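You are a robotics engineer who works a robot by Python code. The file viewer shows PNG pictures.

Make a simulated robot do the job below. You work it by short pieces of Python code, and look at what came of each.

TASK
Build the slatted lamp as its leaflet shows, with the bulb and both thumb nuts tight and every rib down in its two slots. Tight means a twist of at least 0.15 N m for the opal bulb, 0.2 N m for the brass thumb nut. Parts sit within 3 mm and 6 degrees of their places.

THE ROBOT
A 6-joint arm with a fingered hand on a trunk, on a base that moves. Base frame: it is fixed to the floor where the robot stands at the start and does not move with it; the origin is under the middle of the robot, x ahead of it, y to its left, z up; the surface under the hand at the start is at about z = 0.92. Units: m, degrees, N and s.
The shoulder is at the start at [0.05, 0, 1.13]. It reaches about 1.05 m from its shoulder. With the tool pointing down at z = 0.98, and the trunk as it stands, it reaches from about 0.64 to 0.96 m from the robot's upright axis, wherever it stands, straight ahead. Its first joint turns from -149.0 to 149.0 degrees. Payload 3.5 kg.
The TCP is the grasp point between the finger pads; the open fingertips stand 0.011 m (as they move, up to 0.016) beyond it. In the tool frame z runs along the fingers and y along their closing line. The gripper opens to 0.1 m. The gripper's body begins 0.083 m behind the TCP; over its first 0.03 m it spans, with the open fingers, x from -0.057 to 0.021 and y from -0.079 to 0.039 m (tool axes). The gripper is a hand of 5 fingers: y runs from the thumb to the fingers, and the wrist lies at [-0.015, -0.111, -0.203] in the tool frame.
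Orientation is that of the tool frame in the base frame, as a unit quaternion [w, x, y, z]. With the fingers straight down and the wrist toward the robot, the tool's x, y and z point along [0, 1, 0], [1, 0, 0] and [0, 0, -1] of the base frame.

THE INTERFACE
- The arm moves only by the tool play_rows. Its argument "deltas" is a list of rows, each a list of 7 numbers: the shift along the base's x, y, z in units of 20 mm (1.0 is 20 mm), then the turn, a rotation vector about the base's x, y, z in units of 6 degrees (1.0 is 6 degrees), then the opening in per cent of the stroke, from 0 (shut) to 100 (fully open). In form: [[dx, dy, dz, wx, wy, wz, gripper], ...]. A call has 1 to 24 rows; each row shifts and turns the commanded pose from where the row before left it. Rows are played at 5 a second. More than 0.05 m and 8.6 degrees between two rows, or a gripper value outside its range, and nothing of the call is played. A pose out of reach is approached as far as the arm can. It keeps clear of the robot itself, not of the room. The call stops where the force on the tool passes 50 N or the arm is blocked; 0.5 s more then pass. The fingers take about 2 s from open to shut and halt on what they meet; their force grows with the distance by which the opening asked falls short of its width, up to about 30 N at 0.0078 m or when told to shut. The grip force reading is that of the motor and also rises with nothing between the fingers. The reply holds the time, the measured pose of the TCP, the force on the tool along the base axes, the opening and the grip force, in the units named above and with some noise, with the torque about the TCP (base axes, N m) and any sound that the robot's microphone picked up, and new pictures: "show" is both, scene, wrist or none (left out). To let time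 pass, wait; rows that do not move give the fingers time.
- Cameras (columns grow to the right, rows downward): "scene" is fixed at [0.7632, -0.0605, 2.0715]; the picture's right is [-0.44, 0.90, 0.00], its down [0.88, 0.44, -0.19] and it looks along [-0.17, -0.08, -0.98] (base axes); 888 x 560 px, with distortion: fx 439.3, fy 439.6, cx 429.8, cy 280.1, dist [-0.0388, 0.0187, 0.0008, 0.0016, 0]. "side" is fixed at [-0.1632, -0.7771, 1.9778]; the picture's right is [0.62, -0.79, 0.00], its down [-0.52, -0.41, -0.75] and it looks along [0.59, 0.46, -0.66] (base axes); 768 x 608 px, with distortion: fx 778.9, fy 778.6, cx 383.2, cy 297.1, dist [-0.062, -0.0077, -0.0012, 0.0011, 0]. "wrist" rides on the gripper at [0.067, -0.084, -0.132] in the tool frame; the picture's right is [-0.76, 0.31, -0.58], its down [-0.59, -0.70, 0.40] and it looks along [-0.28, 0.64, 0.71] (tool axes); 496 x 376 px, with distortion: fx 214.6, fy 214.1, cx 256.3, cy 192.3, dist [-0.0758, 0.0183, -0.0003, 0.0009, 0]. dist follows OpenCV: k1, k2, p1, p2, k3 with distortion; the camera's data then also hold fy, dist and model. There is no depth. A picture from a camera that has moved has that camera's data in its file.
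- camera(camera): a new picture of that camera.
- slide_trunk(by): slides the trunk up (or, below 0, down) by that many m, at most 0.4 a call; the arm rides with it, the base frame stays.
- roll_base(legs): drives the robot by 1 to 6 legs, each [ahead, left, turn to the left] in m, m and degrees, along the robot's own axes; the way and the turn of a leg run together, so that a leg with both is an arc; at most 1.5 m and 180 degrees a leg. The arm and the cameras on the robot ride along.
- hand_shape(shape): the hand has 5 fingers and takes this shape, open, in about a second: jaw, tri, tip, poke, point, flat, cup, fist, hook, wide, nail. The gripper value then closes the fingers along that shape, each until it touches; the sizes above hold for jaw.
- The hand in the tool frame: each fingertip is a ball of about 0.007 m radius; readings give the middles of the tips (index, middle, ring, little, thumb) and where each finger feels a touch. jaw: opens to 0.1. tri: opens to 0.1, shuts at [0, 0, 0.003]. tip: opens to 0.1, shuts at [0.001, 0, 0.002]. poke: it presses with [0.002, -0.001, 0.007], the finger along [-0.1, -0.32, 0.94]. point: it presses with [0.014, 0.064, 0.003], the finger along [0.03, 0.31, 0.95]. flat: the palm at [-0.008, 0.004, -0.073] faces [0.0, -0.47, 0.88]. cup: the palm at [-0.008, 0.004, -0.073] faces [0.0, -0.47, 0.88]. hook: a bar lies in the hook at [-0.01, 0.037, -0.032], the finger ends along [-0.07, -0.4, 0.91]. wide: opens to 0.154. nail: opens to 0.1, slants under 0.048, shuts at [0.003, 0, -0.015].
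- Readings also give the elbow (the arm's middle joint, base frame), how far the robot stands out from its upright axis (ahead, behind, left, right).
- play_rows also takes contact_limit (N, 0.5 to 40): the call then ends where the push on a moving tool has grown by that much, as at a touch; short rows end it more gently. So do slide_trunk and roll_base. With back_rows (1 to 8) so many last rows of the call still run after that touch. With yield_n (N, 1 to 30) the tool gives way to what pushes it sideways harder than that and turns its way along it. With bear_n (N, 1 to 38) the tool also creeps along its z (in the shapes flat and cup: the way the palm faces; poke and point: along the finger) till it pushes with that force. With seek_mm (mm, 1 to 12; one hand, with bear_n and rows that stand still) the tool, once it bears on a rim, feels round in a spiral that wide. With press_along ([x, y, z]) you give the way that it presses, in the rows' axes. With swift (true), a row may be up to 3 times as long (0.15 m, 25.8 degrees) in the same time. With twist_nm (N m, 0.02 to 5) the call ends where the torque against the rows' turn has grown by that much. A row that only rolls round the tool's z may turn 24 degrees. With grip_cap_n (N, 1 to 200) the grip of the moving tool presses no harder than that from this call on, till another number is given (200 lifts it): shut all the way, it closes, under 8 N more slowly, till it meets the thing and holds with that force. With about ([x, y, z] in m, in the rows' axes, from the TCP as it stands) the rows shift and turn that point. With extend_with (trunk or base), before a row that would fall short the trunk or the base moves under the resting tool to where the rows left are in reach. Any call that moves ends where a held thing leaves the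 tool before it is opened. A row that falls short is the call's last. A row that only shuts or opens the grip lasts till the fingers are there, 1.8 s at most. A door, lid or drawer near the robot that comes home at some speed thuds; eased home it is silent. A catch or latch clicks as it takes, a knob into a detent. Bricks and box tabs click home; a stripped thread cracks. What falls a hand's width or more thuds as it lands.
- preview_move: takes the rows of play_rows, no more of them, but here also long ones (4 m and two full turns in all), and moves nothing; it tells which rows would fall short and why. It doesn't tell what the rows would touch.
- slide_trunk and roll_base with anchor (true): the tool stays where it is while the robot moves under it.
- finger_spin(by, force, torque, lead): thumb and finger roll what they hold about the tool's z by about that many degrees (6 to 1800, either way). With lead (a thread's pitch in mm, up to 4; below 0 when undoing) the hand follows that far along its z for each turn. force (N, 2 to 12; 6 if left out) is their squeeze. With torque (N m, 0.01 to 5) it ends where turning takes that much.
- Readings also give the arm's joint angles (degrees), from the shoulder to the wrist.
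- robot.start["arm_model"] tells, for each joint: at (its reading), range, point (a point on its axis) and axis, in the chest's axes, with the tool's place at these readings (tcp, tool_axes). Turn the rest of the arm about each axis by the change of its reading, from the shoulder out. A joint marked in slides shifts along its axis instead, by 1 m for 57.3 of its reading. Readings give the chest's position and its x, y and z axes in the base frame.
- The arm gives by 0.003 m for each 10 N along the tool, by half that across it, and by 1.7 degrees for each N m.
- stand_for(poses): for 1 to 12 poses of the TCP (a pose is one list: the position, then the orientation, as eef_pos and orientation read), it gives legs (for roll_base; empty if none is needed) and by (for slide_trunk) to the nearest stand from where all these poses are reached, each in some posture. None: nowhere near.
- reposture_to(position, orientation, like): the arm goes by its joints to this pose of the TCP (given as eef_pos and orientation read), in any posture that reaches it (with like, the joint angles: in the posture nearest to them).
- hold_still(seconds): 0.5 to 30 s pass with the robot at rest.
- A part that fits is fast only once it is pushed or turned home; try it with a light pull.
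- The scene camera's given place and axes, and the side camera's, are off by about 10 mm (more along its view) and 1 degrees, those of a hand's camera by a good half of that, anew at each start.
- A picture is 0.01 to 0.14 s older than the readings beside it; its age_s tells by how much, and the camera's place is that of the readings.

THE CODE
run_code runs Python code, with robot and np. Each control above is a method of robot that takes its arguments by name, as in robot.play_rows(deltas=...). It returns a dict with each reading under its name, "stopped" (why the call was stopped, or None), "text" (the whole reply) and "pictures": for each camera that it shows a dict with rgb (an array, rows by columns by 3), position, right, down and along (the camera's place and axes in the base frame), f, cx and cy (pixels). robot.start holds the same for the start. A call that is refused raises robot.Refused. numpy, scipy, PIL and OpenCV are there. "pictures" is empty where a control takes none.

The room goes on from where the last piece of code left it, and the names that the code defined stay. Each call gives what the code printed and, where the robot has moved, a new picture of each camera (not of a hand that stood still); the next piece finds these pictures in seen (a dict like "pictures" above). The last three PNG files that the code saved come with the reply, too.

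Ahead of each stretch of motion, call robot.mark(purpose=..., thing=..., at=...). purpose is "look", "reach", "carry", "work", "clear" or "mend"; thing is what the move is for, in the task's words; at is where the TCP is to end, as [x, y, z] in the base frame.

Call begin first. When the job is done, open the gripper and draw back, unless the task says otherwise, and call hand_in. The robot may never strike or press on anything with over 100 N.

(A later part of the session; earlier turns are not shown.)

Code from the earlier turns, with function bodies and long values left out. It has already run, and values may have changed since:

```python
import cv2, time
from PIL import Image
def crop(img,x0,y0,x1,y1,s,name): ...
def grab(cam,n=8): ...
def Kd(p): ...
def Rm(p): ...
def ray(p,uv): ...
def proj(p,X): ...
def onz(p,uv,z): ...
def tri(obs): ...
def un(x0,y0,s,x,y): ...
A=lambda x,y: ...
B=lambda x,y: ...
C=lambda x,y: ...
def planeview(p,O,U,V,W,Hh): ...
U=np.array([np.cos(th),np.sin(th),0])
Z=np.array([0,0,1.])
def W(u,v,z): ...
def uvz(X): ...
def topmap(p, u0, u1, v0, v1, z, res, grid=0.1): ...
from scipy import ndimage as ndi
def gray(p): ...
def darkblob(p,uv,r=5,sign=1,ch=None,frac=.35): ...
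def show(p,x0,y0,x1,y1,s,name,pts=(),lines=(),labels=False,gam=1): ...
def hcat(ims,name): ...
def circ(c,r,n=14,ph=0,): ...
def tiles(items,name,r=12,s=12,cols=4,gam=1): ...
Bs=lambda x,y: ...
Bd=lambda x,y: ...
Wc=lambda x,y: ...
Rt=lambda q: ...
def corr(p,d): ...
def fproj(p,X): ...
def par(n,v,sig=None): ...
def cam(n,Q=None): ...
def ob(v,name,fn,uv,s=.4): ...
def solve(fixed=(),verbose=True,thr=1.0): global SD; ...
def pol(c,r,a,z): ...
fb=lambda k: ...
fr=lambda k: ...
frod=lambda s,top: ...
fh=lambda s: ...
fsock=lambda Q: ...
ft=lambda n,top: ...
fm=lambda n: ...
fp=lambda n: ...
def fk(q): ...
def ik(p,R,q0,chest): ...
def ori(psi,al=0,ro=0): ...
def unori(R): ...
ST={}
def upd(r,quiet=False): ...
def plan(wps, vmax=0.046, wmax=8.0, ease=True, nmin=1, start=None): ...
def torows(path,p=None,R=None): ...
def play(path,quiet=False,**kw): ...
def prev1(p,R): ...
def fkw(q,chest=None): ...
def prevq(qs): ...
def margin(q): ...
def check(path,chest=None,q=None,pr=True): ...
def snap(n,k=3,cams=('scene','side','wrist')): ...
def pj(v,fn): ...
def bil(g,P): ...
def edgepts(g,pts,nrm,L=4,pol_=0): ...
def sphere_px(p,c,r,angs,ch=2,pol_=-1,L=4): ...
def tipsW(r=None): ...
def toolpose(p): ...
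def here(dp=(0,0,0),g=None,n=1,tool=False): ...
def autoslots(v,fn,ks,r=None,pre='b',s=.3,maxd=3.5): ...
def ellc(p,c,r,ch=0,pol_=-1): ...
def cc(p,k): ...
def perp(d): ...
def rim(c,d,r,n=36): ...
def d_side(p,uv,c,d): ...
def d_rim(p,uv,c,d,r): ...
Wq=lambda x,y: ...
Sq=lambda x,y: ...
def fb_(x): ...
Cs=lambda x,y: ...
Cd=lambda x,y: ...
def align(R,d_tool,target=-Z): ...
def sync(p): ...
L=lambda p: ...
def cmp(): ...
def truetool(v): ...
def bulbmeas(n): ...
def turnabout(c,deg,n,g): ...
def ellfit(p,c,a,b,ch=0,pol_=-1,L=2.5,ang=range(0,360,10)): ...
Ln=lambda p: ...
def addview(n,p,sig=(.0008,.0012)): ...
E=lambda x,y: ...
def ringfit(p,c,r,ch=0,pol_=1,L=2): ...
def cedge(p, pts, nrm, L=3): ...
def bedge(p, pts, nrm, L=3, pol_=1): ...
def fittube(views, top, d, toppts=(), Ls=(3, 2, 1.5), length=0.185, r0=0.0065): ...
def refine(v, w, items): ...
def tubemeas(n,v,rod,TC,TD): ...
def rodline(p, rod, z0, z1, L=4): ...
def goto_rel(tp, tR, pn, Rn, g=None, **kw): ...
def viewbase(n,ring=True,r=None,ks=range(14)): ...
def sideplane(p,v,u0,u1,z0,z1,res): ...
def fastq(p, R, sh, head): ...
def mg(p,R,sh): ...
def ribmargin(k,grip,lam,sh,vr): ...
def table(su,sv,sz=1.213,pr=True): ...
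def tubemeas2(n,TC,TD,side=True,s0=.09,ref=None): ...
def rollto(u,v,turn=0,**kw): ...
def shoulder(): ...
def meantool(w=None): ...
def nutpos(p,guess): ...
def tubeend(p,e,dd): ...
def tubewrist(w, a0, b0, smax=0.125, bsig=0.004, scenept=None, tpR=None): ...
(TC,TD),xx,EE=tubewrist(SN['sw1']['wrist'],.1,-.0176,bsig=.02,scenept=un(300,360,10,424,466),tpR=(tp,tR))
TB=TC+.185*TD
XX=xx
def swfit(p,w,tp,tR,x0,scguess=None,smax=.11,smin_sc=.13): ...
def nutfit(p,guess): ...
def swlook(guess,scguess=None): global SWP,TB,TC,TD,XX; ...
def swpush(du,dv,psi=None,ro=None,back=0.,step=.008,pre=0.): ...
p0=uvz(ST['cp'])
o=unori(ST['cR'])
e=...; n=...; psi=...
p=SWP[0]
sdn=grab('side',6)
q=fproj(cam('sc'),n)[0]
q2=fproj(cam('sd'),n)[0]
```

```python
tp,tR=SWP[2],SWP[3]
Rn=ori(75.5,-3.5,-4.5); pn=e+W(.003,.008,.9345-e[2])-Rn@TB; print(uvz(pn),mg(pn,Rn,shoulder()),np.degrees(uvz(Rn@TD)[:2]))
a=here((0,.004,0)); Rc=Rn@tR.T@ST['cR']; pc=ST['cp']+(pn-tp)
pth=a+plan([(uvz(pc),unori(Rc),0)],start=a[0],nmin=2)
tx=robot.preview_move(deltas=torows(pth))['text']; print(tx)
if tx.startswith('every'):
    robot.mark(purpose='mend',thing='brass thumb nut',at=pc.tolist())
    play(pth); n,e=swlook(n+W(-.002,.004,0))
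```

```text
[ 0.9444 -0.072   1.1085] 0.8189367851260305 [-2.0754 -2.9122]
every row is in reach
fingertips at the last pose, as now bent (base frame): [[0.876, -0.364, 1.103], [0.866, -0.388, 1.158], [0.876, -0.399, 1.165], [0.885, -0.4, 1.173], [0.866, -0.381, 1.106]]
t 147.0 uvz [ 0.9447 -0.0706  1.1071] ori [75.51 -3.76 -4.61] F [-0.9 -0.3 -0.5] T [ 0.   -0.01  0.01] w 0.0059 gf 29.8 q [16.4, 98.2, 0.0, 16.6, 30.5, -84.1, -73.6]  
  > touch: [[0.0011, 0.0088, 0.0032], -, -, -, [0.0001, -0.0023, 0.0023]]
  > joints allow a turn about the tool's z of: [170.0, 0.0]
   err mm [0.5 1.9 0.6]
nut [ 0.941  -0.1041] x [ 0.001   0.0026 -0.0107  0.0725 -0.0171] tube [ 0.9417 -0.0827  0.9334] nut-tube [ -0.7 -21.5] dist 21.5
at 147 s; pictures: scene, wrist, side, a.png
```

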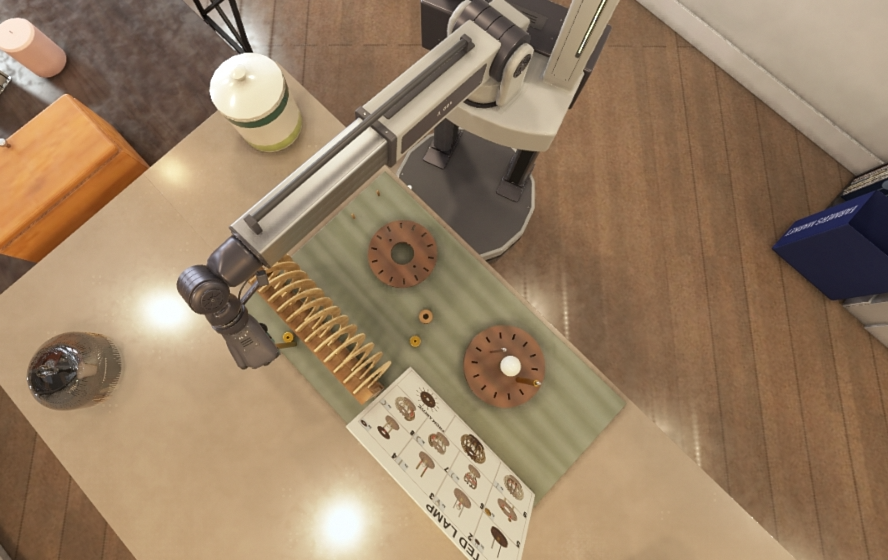

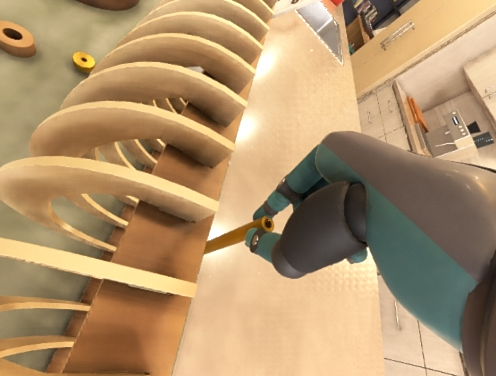

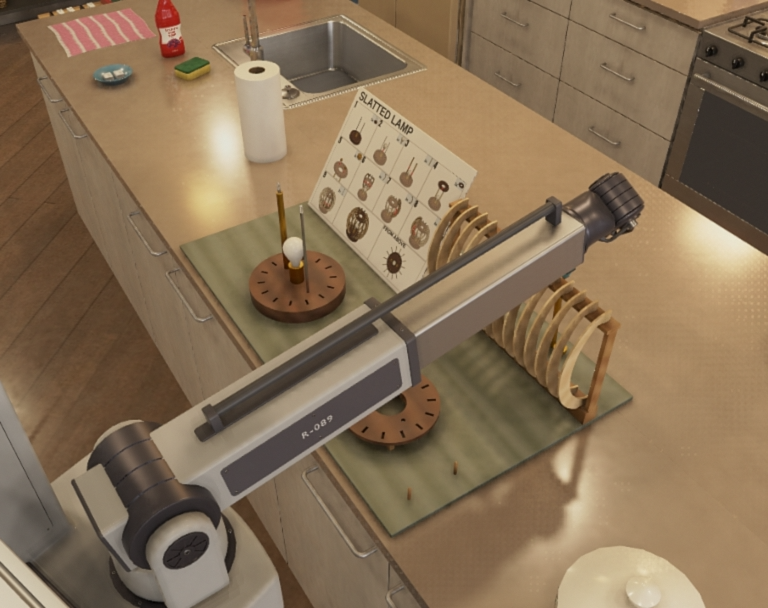

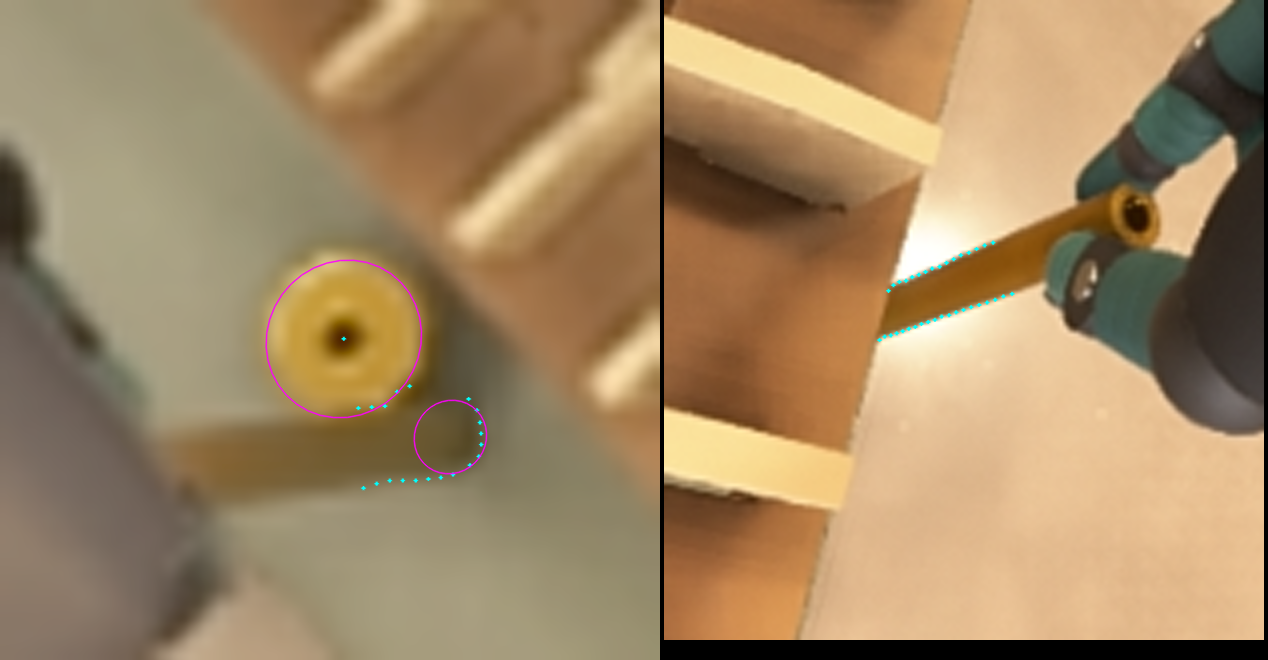

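```python
robot.mark(purpose='work',thing='brass thumb nut',at=W(.945,-.205,1.108).tolist())
psi=75.5; pre=-.0018; back=-.002
for i in range(4):
    un_=uvz(n); d=uvz(n-e)[0]-pre
    dv=max(-.034,-.235-un_[1])
    if dv>-.005: break
    du=float(np.clip(1.8*d-.001+.15*(un_[0]-.945),-.009,.009)); psi-=1.0
    if not swpush(du,dv,psi=psi,step=.01,pre=pre,back=back): break
    pre=back=0
    n,e=swlook(n+W(du*.6,dv,0)); un_=uvz(n)
    if abs(uvz(n-e)[0])>.0045 or not .932<un_[0]<.958 or abs(np.linalg.norm((n-e)[:2])-.019)>.003: print('review'); break
```

```text
t 148.4 uvz [ 0.9413 -0.107   1.1082] ori [74.41 -3.6  -4.25] F [0.2 0.4 0.3] T [ 0.13 -0.04  0.03] w 0.0061 gf 29.6 q [19.1, 98.3, 0.0, 16.4, 31.0, -85.2, -74.9]  
  > touch: [[0.001, 0.0086, 0.0024], -, -, -, [0.001, -0.0041, 0.0023]]
  > joints allow a turn about the tool's z of: [170.0, 0.0]
   err mm [-1.5  1.5  1.7]
nut [ 0.9413 -0.1381] x [ 0.0012  0.0015 -0.0094  0.0746  0.0102] tube [ 0.9386 -0.1144  0.9318] nut-tube [  2.7 -23.7] dist 23.9
review
at 148 s; pictures: scene, wrist, side, a.png
```

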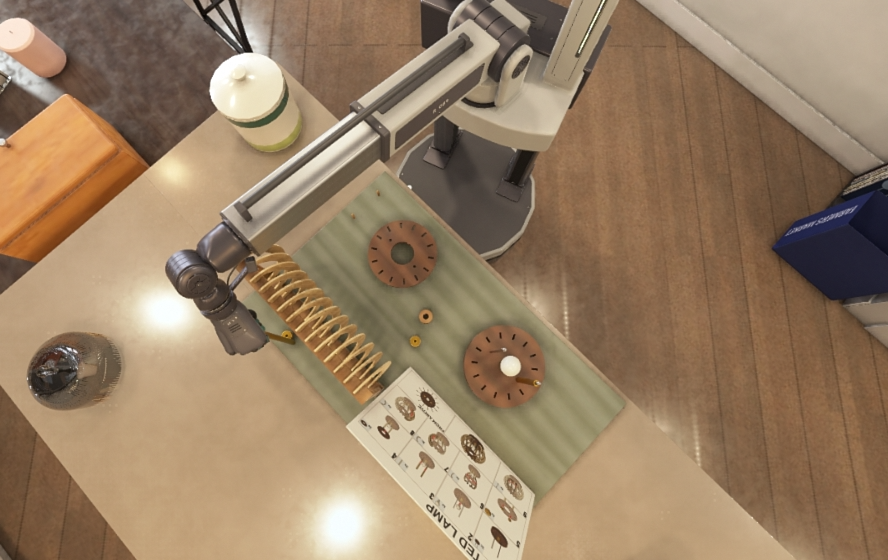

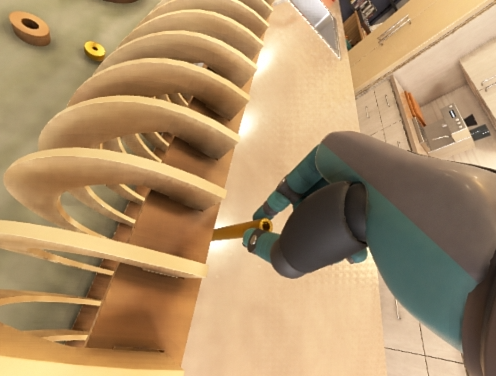

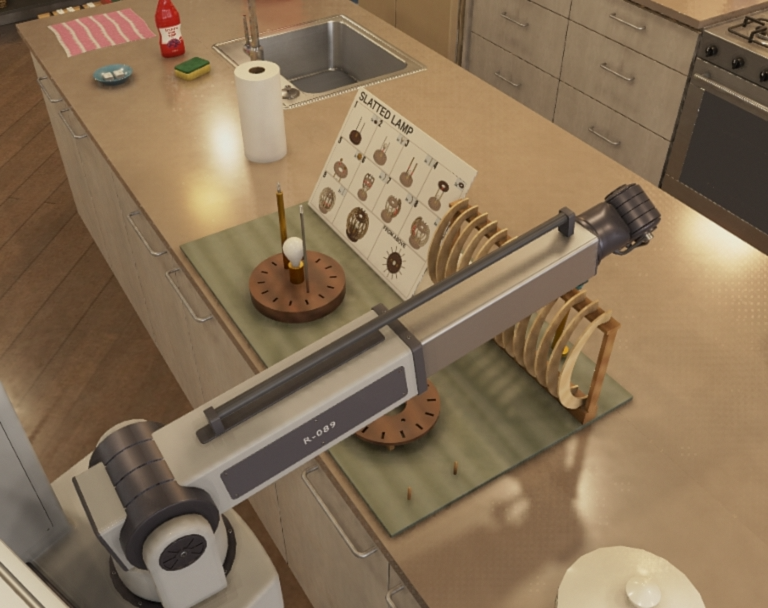

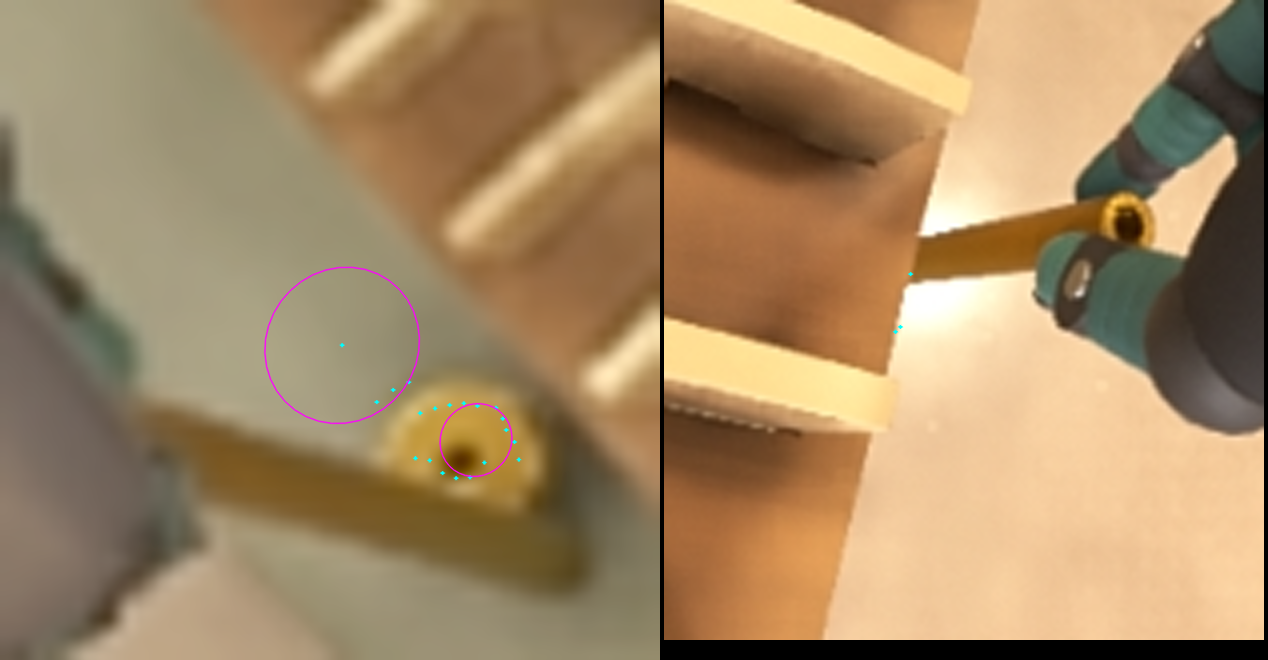

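```python
robot.mark(purpose='mend',thing='brass tube',at=(ST['cp']+W(0,.03,.0025)).tolist())
p0=uvz(ST['cp']); Rr=ST['cR'].copy()
play([(W(*(p0+d)),Rr,0) for d in([0,.01,0],[0,.021,0],[0,.030,0],[0,.032,.003])])
p=grab('scene',4); n=nutfit(p,W(.940,-.109,.9462)); q=fproj(cam('sc'),n)[0]; print(uvz(n))
hcat([show(p,q[0]-22,q[1]-22,q[0]+22,q[1]+22,15,None,[q],gam=.8),show(grab('wrist',2),150,170,300,330,4,None)],'a.png')
```

```text
t 149.7 uvz [ 0.943  -0.0756  1.1093] ori [74.56 -3.94 -4.34] F [ 0.2  0.9 -0.6] T [-0.01 -0.06  0.  ] w 0.0068 gf 29.8 q [16.6, 98.4, 0.0, 16.5, 30.2, -84.1, -72.8]  
  > touch: [[0.0008, 0.0081, 0.0031], -, -, -, [0.0018, -0.004, 0.0021]]
  > joints allow a turn about the tool's z of: [170.0, 0.0]
   err mm [ 0.2  0.9 -0.2]
[ 0.9403 -0.1094  0.9462]
at 150 s; pictures: scene, wrist, side, a.png
```

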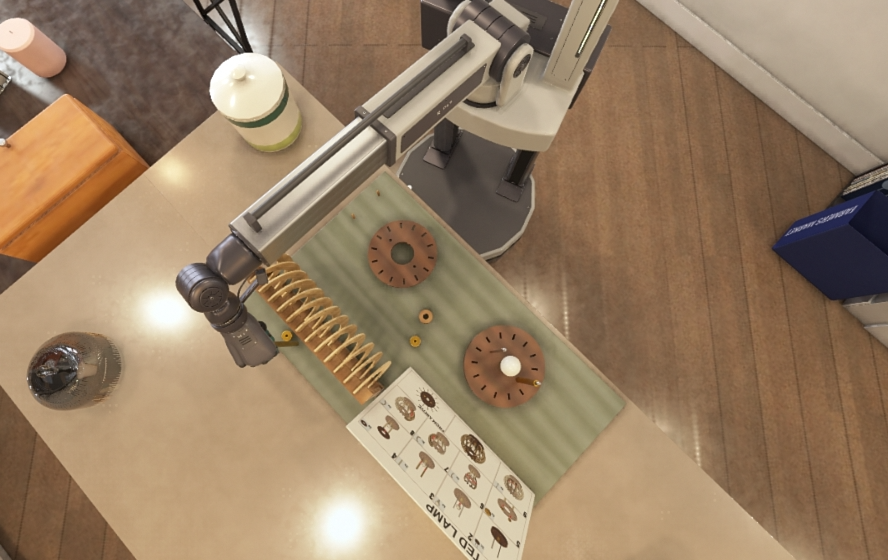

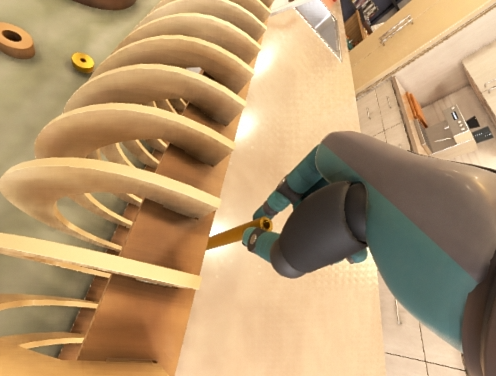

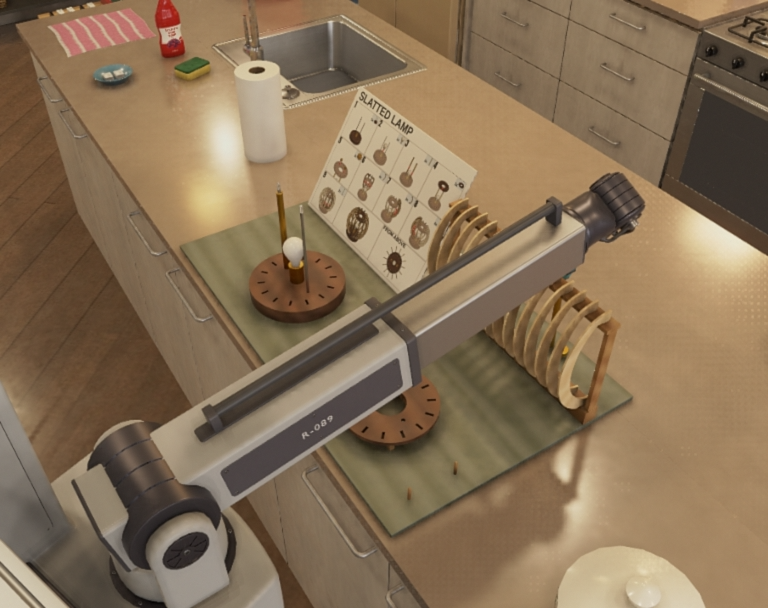

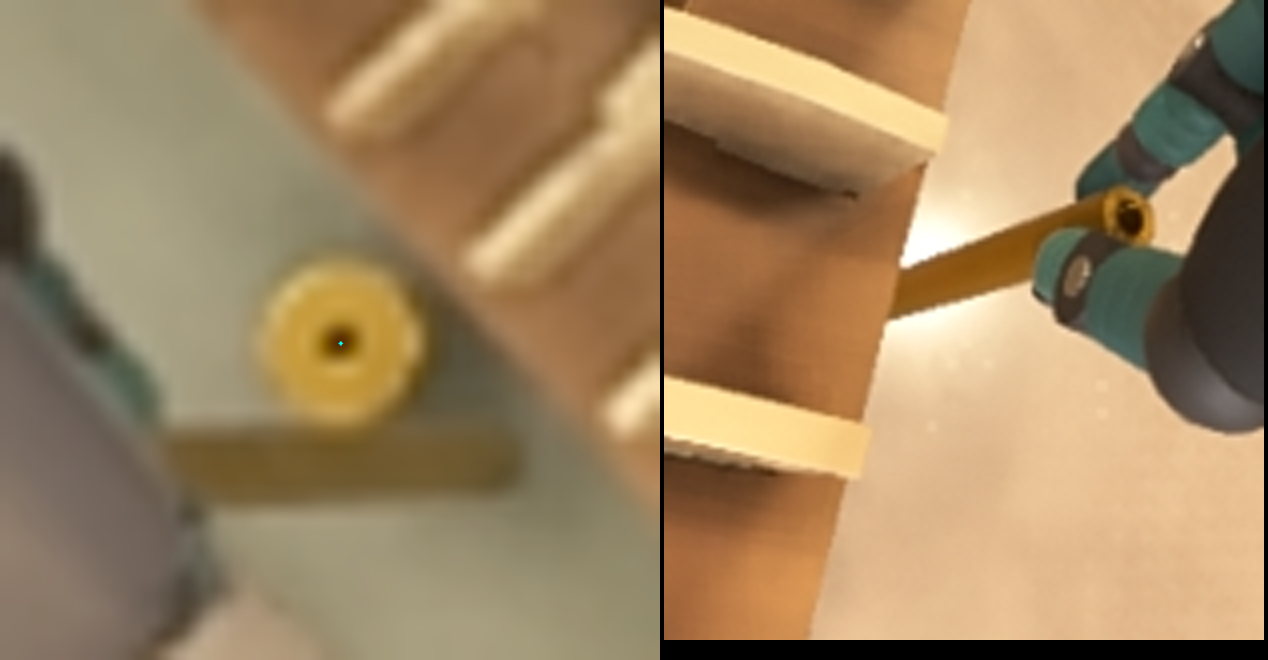

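```python
XX=np.array([.0015,.002,-.0095,.08,.02])
n,e=swlook(n,un(int(q[0]-22),int(q[1]-22),15,484,456))
print(np.degrees(uvz(SWP[3]@TD)[:2]))
```

```text
nut [ 0.9403 -0.1094] x [ 0.0017  0.0026 -0.0096  0.0869  0.0231] tube [ 0.9384 -0.0802  0.9338] nut-tube [  1.9 -29.2] dist 29.3
[-1.3237 -2.4226]
at 150 s; pictures: a.png
```

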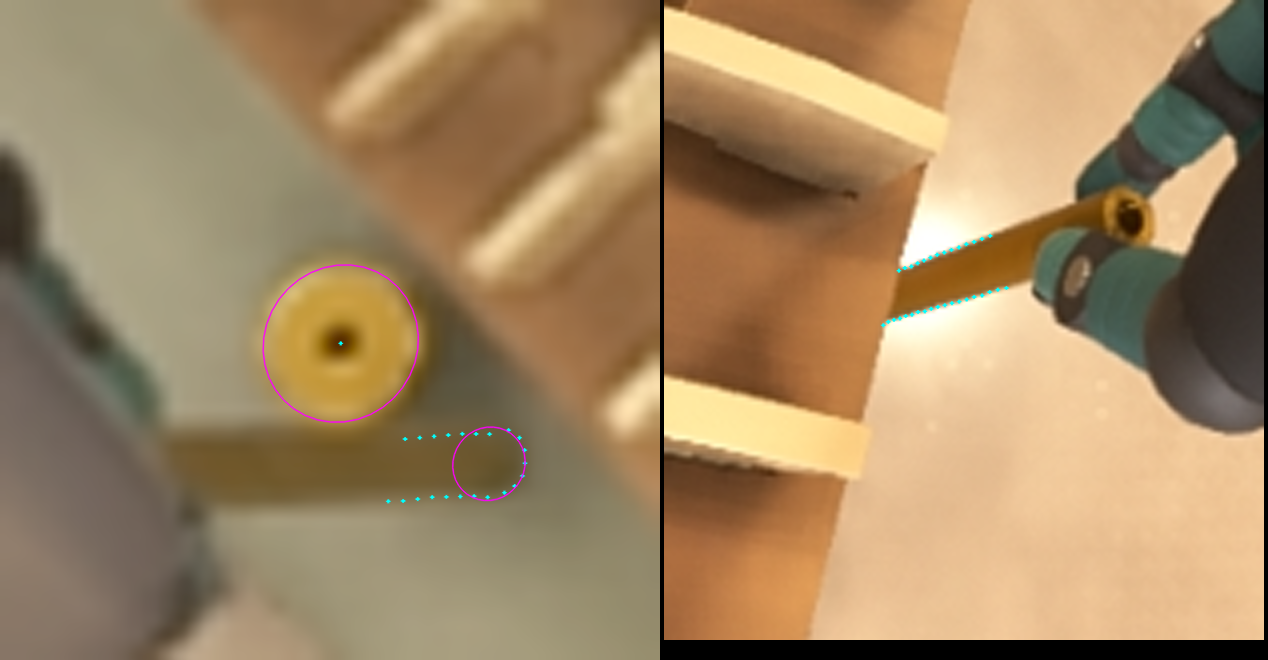

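```python
def nutguess(p,g0,g1):
    c=cam('sc'); g=p['rgb'].astype(float); y=ndi.gaussian_filter(g[...,0]+.6*g[...,1]-1.5*g[...,2],2.5)
    cand=np.array([g0+(g1-g0)*s+U*a for s in np.linspace(-.1,1.1,25) for a in np.linspace(-.015,.015,16)]); return cand[bil(y,fproj(c,cand)).argmax()]
def swlook2(n0,n1):
    p=grab('scene',2); return swlook(nutguess(p,n0,n1))
robot.mark(purpose='work',thing='brass thumb nut',at=W(.945,-.205,1.11).tolist())
p0=uvz(ST['cp']); o=unori(ST['cR'])
pth=[(W(*(p0+[0,-.006,.002])),ST['cR'].copy(),0)]+[(W(*(p0+[.001*i,-.010-.0085*i,.002])),ori(o[0]-.2*i,o[1],o[2]),0) for i in range(1,5)]
tx=robot.preview_move(deltas=torows(pth))['text']; print(tx[:40])
if tx.startswith('every'):
    play(pth); n,e=swlook2(n,n+W(0,-.035,0))
```

```text
every row is in reach
fingertips at the 
t 151.2 uvz [ 0.9456 -0.1199  1.1127] ori [74.05 -3.81 -4.33] F [ 0.2  0.2 -0.5] T [-0.    0.04 -0.01] w 0.0067 gf 30.5 q [20.0, 98.6, 0.0, 16.6, 30.9, -85.7, -75.1]  
  > touch: [[0.0014, 0.0093, 0.0027], -, -, -, [0.0018, -0.0031, 0.002]]
  > joints allow a turn about the tool's z of: [170.0, 0.0]
   err mm [-1.2  0.6  1.2]
nut [ 0.9406 -0.1197] x [ 0.0035  0.0019 -0.012   0.1805  0.0366] tube [ 0.9253 -0.1171  0.9403] nut-tube [15.3 -2.6] dist 15.5
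at 151 s; pictures: scene, wrist, side, a.png
```

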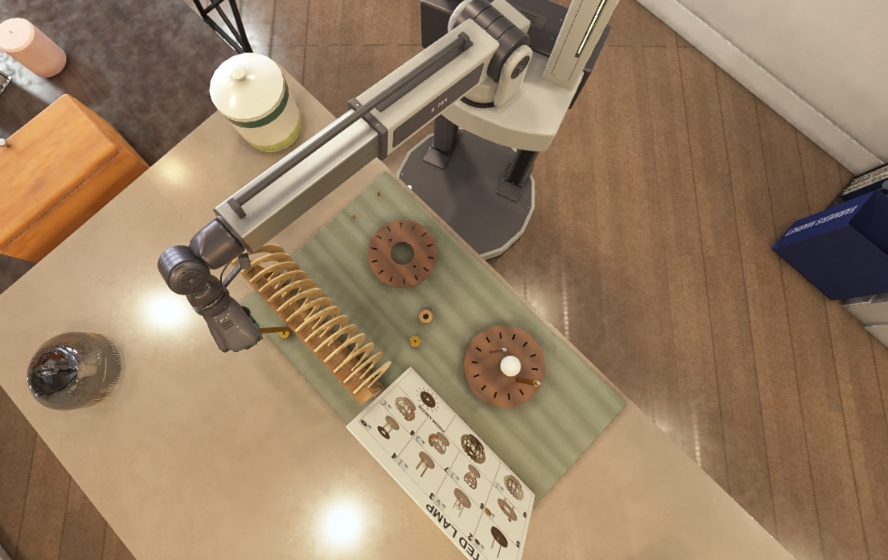

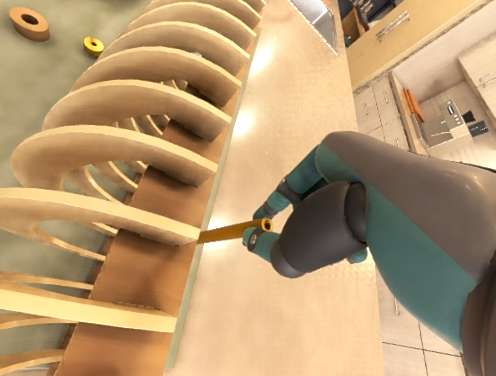

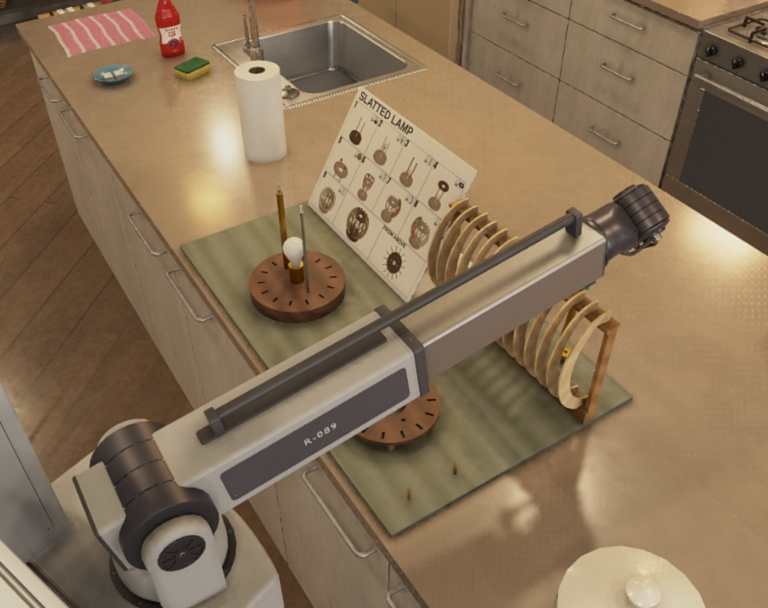

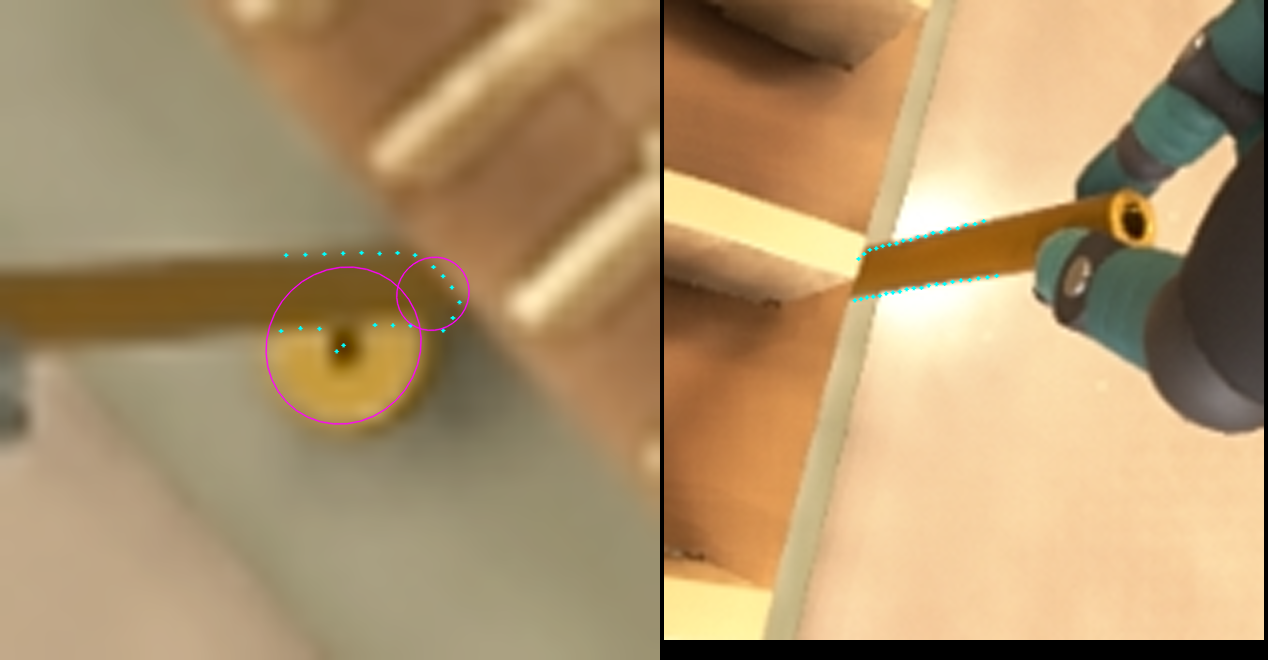

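```python
s=snap('now',3)
Image.fromarray(cv2.resize(s['scene']['rgb'],None,fx=1.6,fy=1.6,interpolation=cv2.INTER_CUBIC)).save('b.png')
hcat([s['side']['rgb'],cv2.resize(s['wrist']['rgb'],None,fx=1.6,fy=1.6,interpolation=cv2.INTER_CUBIC)],'c.png')
n,e=swlook(n)
print(uvz(ST['p']),unori(ST['R']),ST['q'])
```

```text
nut [ 0.9411 -0.1204] x [ 0.0035  0.0011 -0.0122  0.192   0.0439] tube [ 0.9235 -0.1161  0.9408] nut-tube [17.6 -4.2] dist 18.1
[ 0.9456 -0.1199  1.1127] [74.0525 -3.8099 -4.3261] [ 20.   98.6   0.   16.6  30.9 -85.7 -75.1]
at 151 s; pictures: b.png, c.png, a.png
```

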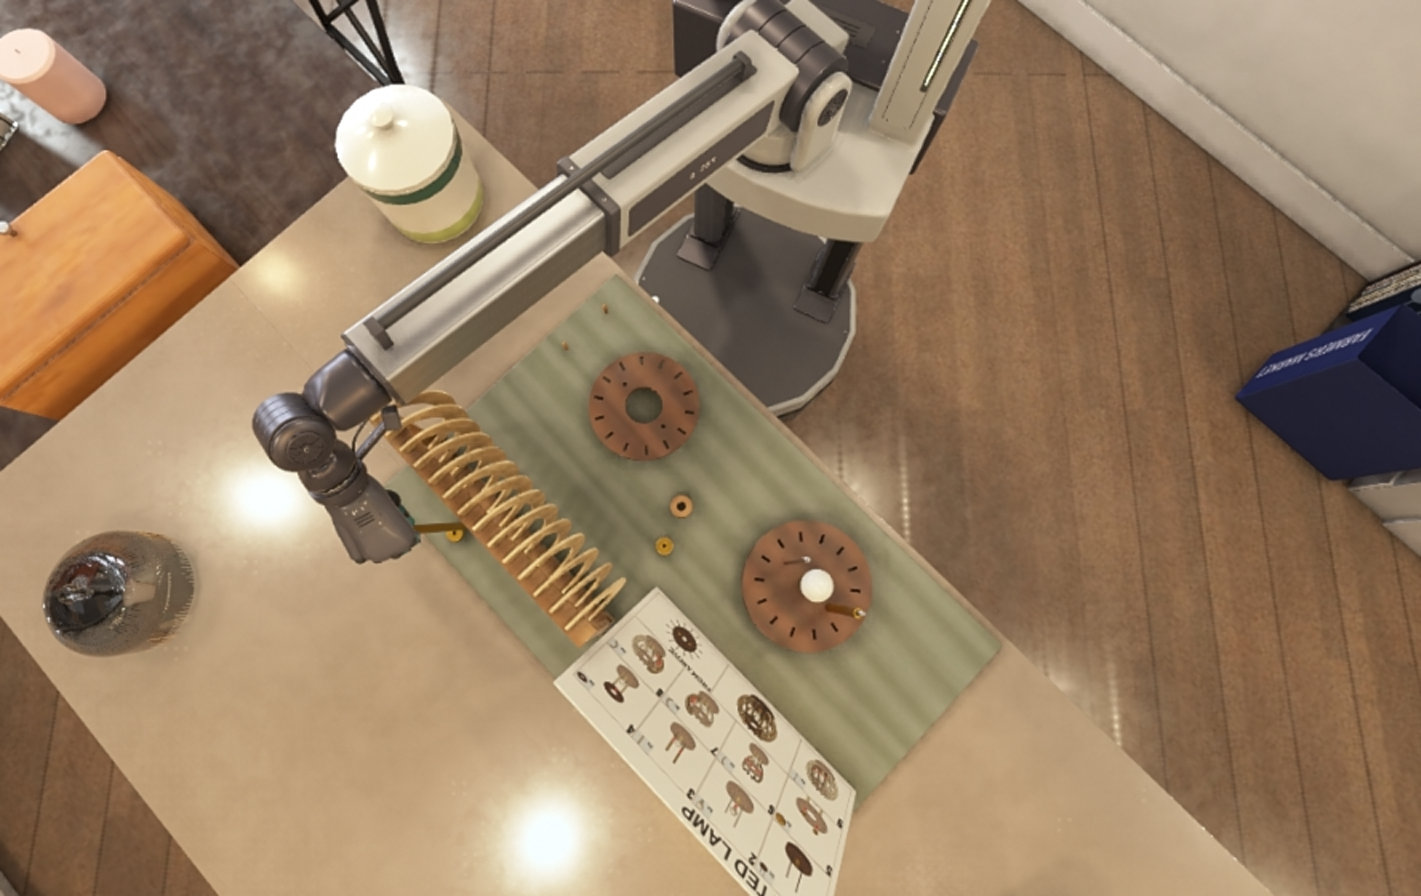

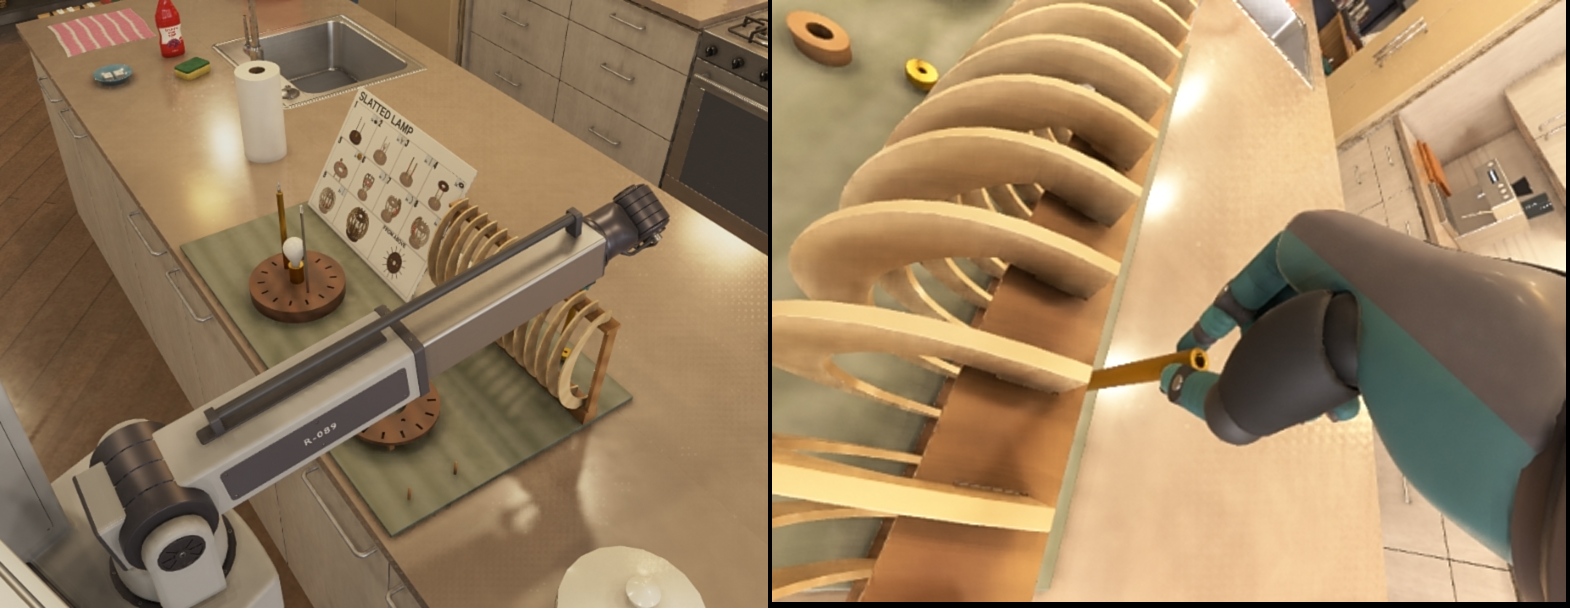

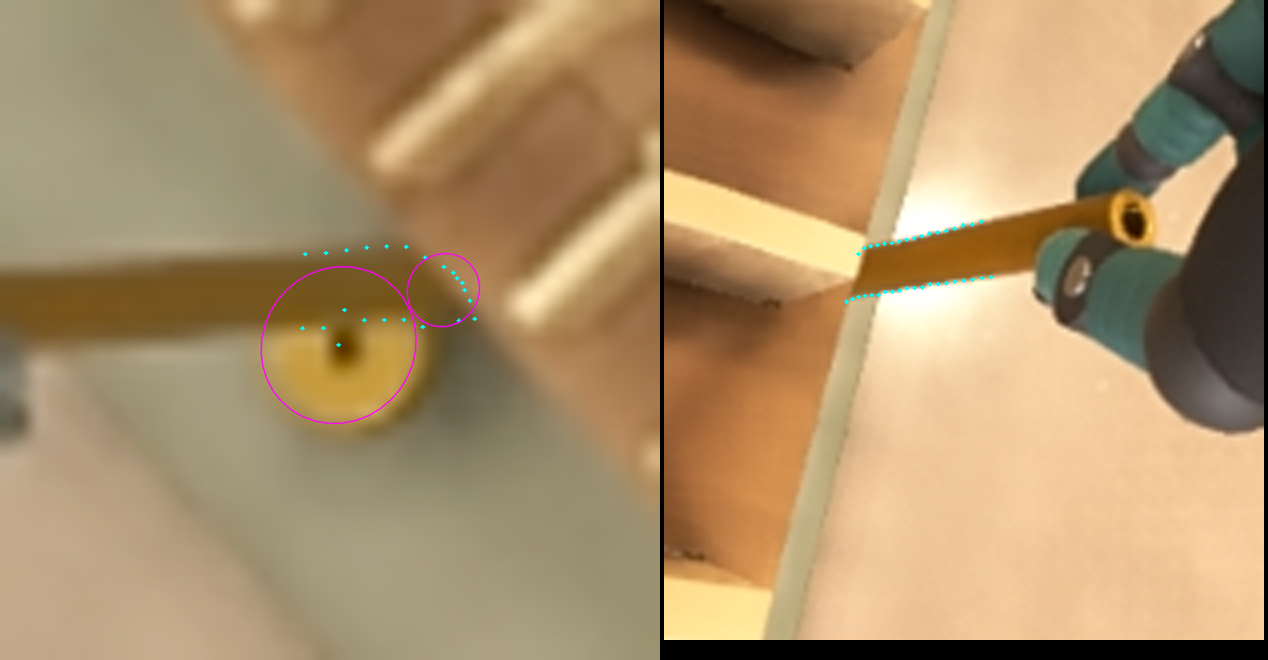

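```python
c=cam('sc')
for nm,px,z in(('stool foot',(400/1.6,85/1.6),0),('stool foot2',(375/1.6,80/1.6),0),('base edge',(650/1.6,255/1.6),.1),('base edge2',(790/1.6,412/1.6),.1),('base edge3',(855/1.6,330/1.6),.1),('counter corner',(445/1.6,105/1.6),.92)):
    print(nm,uvz(onz(c,px,z)).round(3))
print(ST['r']['text'])
for sv in(-.2,-.34,-.38,-.42):
    sh=W(.159,sv,1.207)
    print(sv,'push',[max([ps for ps in range(50,100) if mg(W(.945,v,1.11),ori(ps,0,-10),sh)>1] or [0]) for v in(-.09,-.15,-.21)],
      'pick',max([ps for ps in range(40,100) if mg(W(.945,-.236,.94),ori(ps,0,0),sh)>1] or [0]),
      'rodL',[ps for ps in range(-60,140,10) if mg(W(.614,.37,1.19),ori(ps,0,0),sh)>3],
      'rodR hi',[ps for ps in range(-60,140,10) if mg(W(.614,.277,1.36),ori(ps,0,-10),sh)>3],
      'ring',[ps for ps in range(-90,140,10) if mg(W(.59,-.051,.96),ori(ps,0,0),sh)>3])
```

```text
stool foot [ 0.261 -1.628  0.   ]
stool foot2 [ 0.308 -1.704  0.   ]
base edge [ 0.139 -0.556  0.1  ]
base edge2 [0.197 0.068 0.1  ]
base edge3 [-0.115  0.035  0.1  ]
counter corner [ 0.445 -0.716  0.92 ]
time: 151.2
eef_pos: [0.8551, -0.4212, 1.1127]
orientation: [0.026, 0.301, 0.952, -0.043]
contact_force: [0.2, 0.1, -0.5]
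ft_torque: [0.01, 0.04, -0.01]
width: 0.0067
grip_force: 30.5
shape: tip
fingertips: [[0.0009, 0.0122, 0.0024], [-0.0071, -0.0158, -0.0493], [-0.0226, -0.0204, -0.055], [-0.0318, -0.0178, -0.0627], [0.0019, -0.0085, 0.0021]]
touch: [[0.0014, 0.0093, 0.0027], -, -, -, [0.0018, -0.0031, 0.002]]
joint angles: [20.0, 98.6, 0.0, 16.6, 30.9, -85.7, -75.1]
elbow: [0.7075, -0.4655, 1.3096]
joints allow a turn about the tool's z of: [170.0, 0.0]
trunk travel left (down, up): [-0.703, 0.007]
robot x, y, heading: [0.0372, -0.2393, -0.1]
stands out: [0.884, 0.325, 0.313, 0.32]
chest position: [0.0347, -0.2404, 1.2071]
chest axes: [[1.0, -0.0002, 0.0002], [0.0002, 1.0, -0.0001], [-0.0002, 0.0001, 1.0]]
-0.2 push [99, 99, 99] pick 85 rodL [-40, -30, -20, -10, 0, 10, 20, 30, 40, 50, 60, 70, 80, 90, 100] rodR hi [-20, -10, 0, 10, 20, 30, 40, 50, 60, 70, 80, 90] ring [-90, 120, 130]
-0.34 push [99, 99, 99] pick 92 rodL [0, 10, 20, 30, 40, 50, 60, 70, 80, 90, 100] rodR hi [10, 20, 30, 40, 50, 60, 70, 80, 90, 100] ring [-90, -80, -70, -60, -50, 100, 110, 120, 130]
-0.38 push [97, 99, 99] pick 91 rodL [30, 40, 50, 60, 70] rodR hi [30, 40, 50, 60, 70, 80, 90, 100] ring [-80, -70, -60, -50, -40, -30, 90, 100, 110, 120, 130]
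-0.42 push [92, 99, 99] pick 90 rodL [] rodR hi [] ring [-80, -70, -60, -50, -40, -30, -20, -10, 80, 90, 100, 110, 120, 130]
at 151 s; pictures: none, as the robot has not moved
```

```python
for sv in(-.2,-.3):
    sh=W(.159,sv,1.207)
    for ro in(-4,-8,-12):
        for v in(-.09,-.15,-.215):
            print(sv,'ro',ro,'v',v,[int(mg(W(.945,v,1.11),ori(ps,0,ro),sh)) for ps in range(70,100,4)])
    for ro in(0,-5):
        print(sv,'pick ro',ro,[(ps,int(mg(W(.945,-.236,.94),ori(ps,0,ro),sh))) for ps in range(56,100,4)])
print(ST['q'],fastq(ST['p'],ST['R'],shoulder(),0))
```

```text
-0.2 ro -4 v -0.09 [3, 1, -1, -2, -4, -5, -5, -5]
-0.2 ro -4 v -0.15 [0, -1, -2, -4, -5, -5, -5, -5]
-0.2 ro -4 v -0.215 [-1, -3, -4, -5, -5, -5, -5, -4]
-0.2 ro -8 v -0.09 [6, 4, 2, 0, 0, 0, 0, 0]
-0.2 ro -8 v -0.15 [4, 2, 0, 0, 0, 0, 0, 0]
-0.2 ro -8 v -0.215 [1, 0, 0, 0, 0, 0, 0, 1]
-0.2 ro -12 v -0.09 [9, 7, 6, 5, 4, 4, 4, 4]
-0.2 ro -12 v -0.15 [7, 5, 4, 4, 3, 4, 4, 5]
-0.2 ro -12 v -0.215 [5, 4, 4, 3, 4, 4, 5, 5]
-0.2 pick ro 0 [(56, 12), (60, 10), (64, 8), (68, 6), (72, 5), (76, 4), (80, 3), (84, 1), (88, 0), (92, -2), (96, -4)]
-0.2 pick ro -5 [(56, 17), (60, 14), (64, 13), (68, 12), (72, 11), (76, 11), (80, 8), (84, 6), (88, 4), (92, 2), (96, 0)]
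-0.3 ro -4 v -0.09 [10, 6, 3, 0, -1, -2, -4, -4]
-0.3 ro -4 v -0.15 [6, 3, 0, -1, -3, -4, -5, -5]
-0.3 ro -4 v -0.215 [2, 0, -1, -3, -4, -5, -5, -5]
-0.3 ro -8 v -0.09 [12, 9, 6, 4, 2, 0, 0, 0]
-0.3 ro -8 v -0.15 [8, 6, 3, 2, 0, 0, 0, 0]
-0.3 ro -8 v -0.215 [5, 3, 1, 0, 0, 0, 0, 0]
-0.3 ro -12 v -0.09 [15, 12, 9, 7, 6, 5, 4, 4]
-0.3 ro -12 v -0.15 [11, 9, 7, 5, 4, 4, 4, 4]
-0.3 ro -12 v -0.215 [8, 6, 5, 4, 4, 4, 4, 5]
-0.3 pick ro 0 [(56, 18), (60, 15), (64, 12), (68, 10), (72, 8), (76, 6), (80, 5), (84, 4), (88, 2), (92, 0), (96, -1)]
-0.3 pick ro -5 [(56, 22), (60, 19), (64, 16), (68, 14), (72, 13), (76, 11), (80, 11), (84, 10), (88, 8), (92, 5), (96, 3)]
[ 20.   98.6   0.   16.6  30.9 -85.7 -75.1] [ 20.0947  98.6983   0.      16.482  -30.8253 -85.857  -75.1683]
at 151 s; pictures: none, as the robot has not moved
```

```python
def endpath(wps,TB,nper=None,**kw):
    # wps: (end uvz,(psi,al,ro))
    tp,tR=SWP[2],SWP[3]; dR=ST['cR']@tR.T; out=[]
    for ee,o in wps:
        R=ori(*o); out.append((uvz(W(*ee)-R@TB),o,0))
    return plan(out,**kw)
nu=uvz(n); e0=uvz(e)
pth=endpath([((e0[0]-.000,e0[1]+.018,.941),(78,-3.5,-6)),((.938,nu[1]+.030,.939),(86,-3,-10))],TB,vmax=.012,wmax=4)
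check(pth); print([uvz(p+R@TB).round(4).tolist() for p,R,g in pth]); print(robot.preview_move(deltas=torows(pth))['text'])
```

```text
[ 0.945 -0.115  1.112] [74. -4. -5.] wrist [ 0.917 -0.209  1.322] [ 19.8  98.7  16.4  31.1 -85.5 -75.5] m -0 BAD
[ 0.942 -0.106  1.113] [76. -4. -5.] wrist [ 0.915 -0.2    1.323] [ 19.1  98.8  16.3  31.3 -85.6 -76.7] m -1 BAD
[ 0.941 -0.098  1.113] [79. -3. -6.] wrist [ 0.914 -0.193  1.323] [ 18.6  98.8  16.2  31.7 -85.8 -79.4] m -1 BAD
[ 0.942 -0.093  1.113] [82. -3. -8.] wrist [ 0.914 -0.189  1.322] [ 18.3  98.7  16.2  32.3 -86.  -82.4] m -0 BAD
[ 0.943 -0.091  1.112] [85. -3. -9.] wrist [ 0.915 -0.188  1.321] [ 18.2  98.6  16.3  32.9 -86.1 -85.6] m 1 
[ 0.944 -0.09   1.112] [ 86.  -3. -10.] wrist [ 0.915 -0.189  1.32 ] [ 18.3  98.5  16.3  33.2 -86.2 -87. ] m 1 
[[0.9233, -0.1114, 0.9403], [0.9224, -0.1029, 0.941], [0.9249, -0.0962, 0.9408], [0.9295, -0.0924, 0.9402], [0.9353, -0.0906, 0.9394], [0.938, -0.0904, 0.939]]
every row is in reach
fingertips at the last pose, as now bent (base frame): [[0.868, -0.381, 1.109], [0.857, -0.404, 1.163], [0.869, -0.412, 1.172], [0.877, -0.412, 1.181], [0.86, -0.399, 1.111]]
at 151 s; pictures: scene, wrist, side
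```

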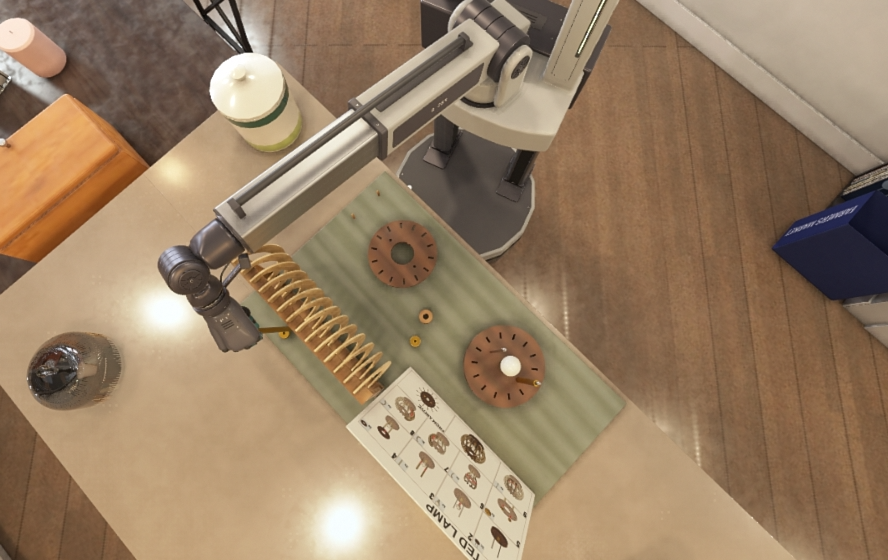

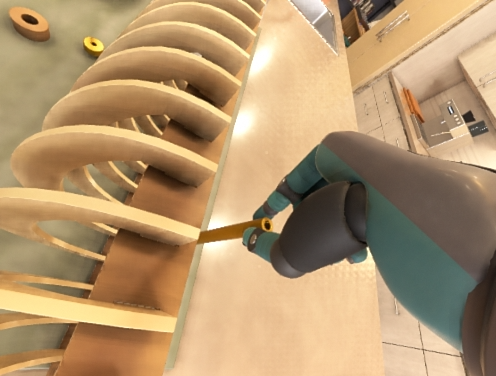

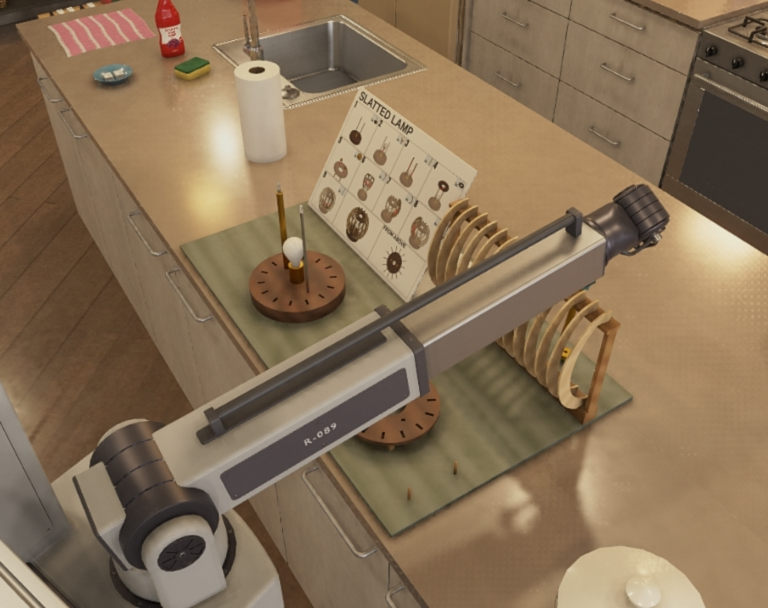

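```python
pth=endpath([((e0[0]+.001,e0[1]+.018,.941),(76,-3.5,-7)),((.938,nu[1]+.029,.939),(86,-3,-10.5))],TB,vmax=.012,wmax=4)
print(check(pth,pr=False)[0])
robot.mark(purpose='mend',thing='brass thumb nut',at=pth[-1][0].tolist())
play(pth); n,e=swlook(n)
```

```text
0.10537528065251797
t 152.7 uvz [ 0.9427 -0.0902  1.1141] ori [ 86.11  -3.13 -10.59] F [-0.5 -0.2 -1. ] T [ 0.04  0.03 -0.06] w 0.0059 gf 29.7 q [18.1, 98.5, 0.0, 16.2, 32.9, -85.6, -87.2]  
  > touch: [[0.0006, 0.0085, 0.0027], -, -, -, [-0.0025, -0.0031, 0.0007]]
  > joints allow a turn about the tool's z of: [190.0, -30.0]
   err mm [0.4 1.1 1.9]
nut [ 0.9503 -0.1184] x [ 0.0005  0.0019 -0.0115  0.1731 -0.0124] tube [ 0.9443 -0.1003  0.9402] nut-tube [  6.  -18.1] dist 19.1
at 153 s; pictures: scene, wrist, side, a.png
```

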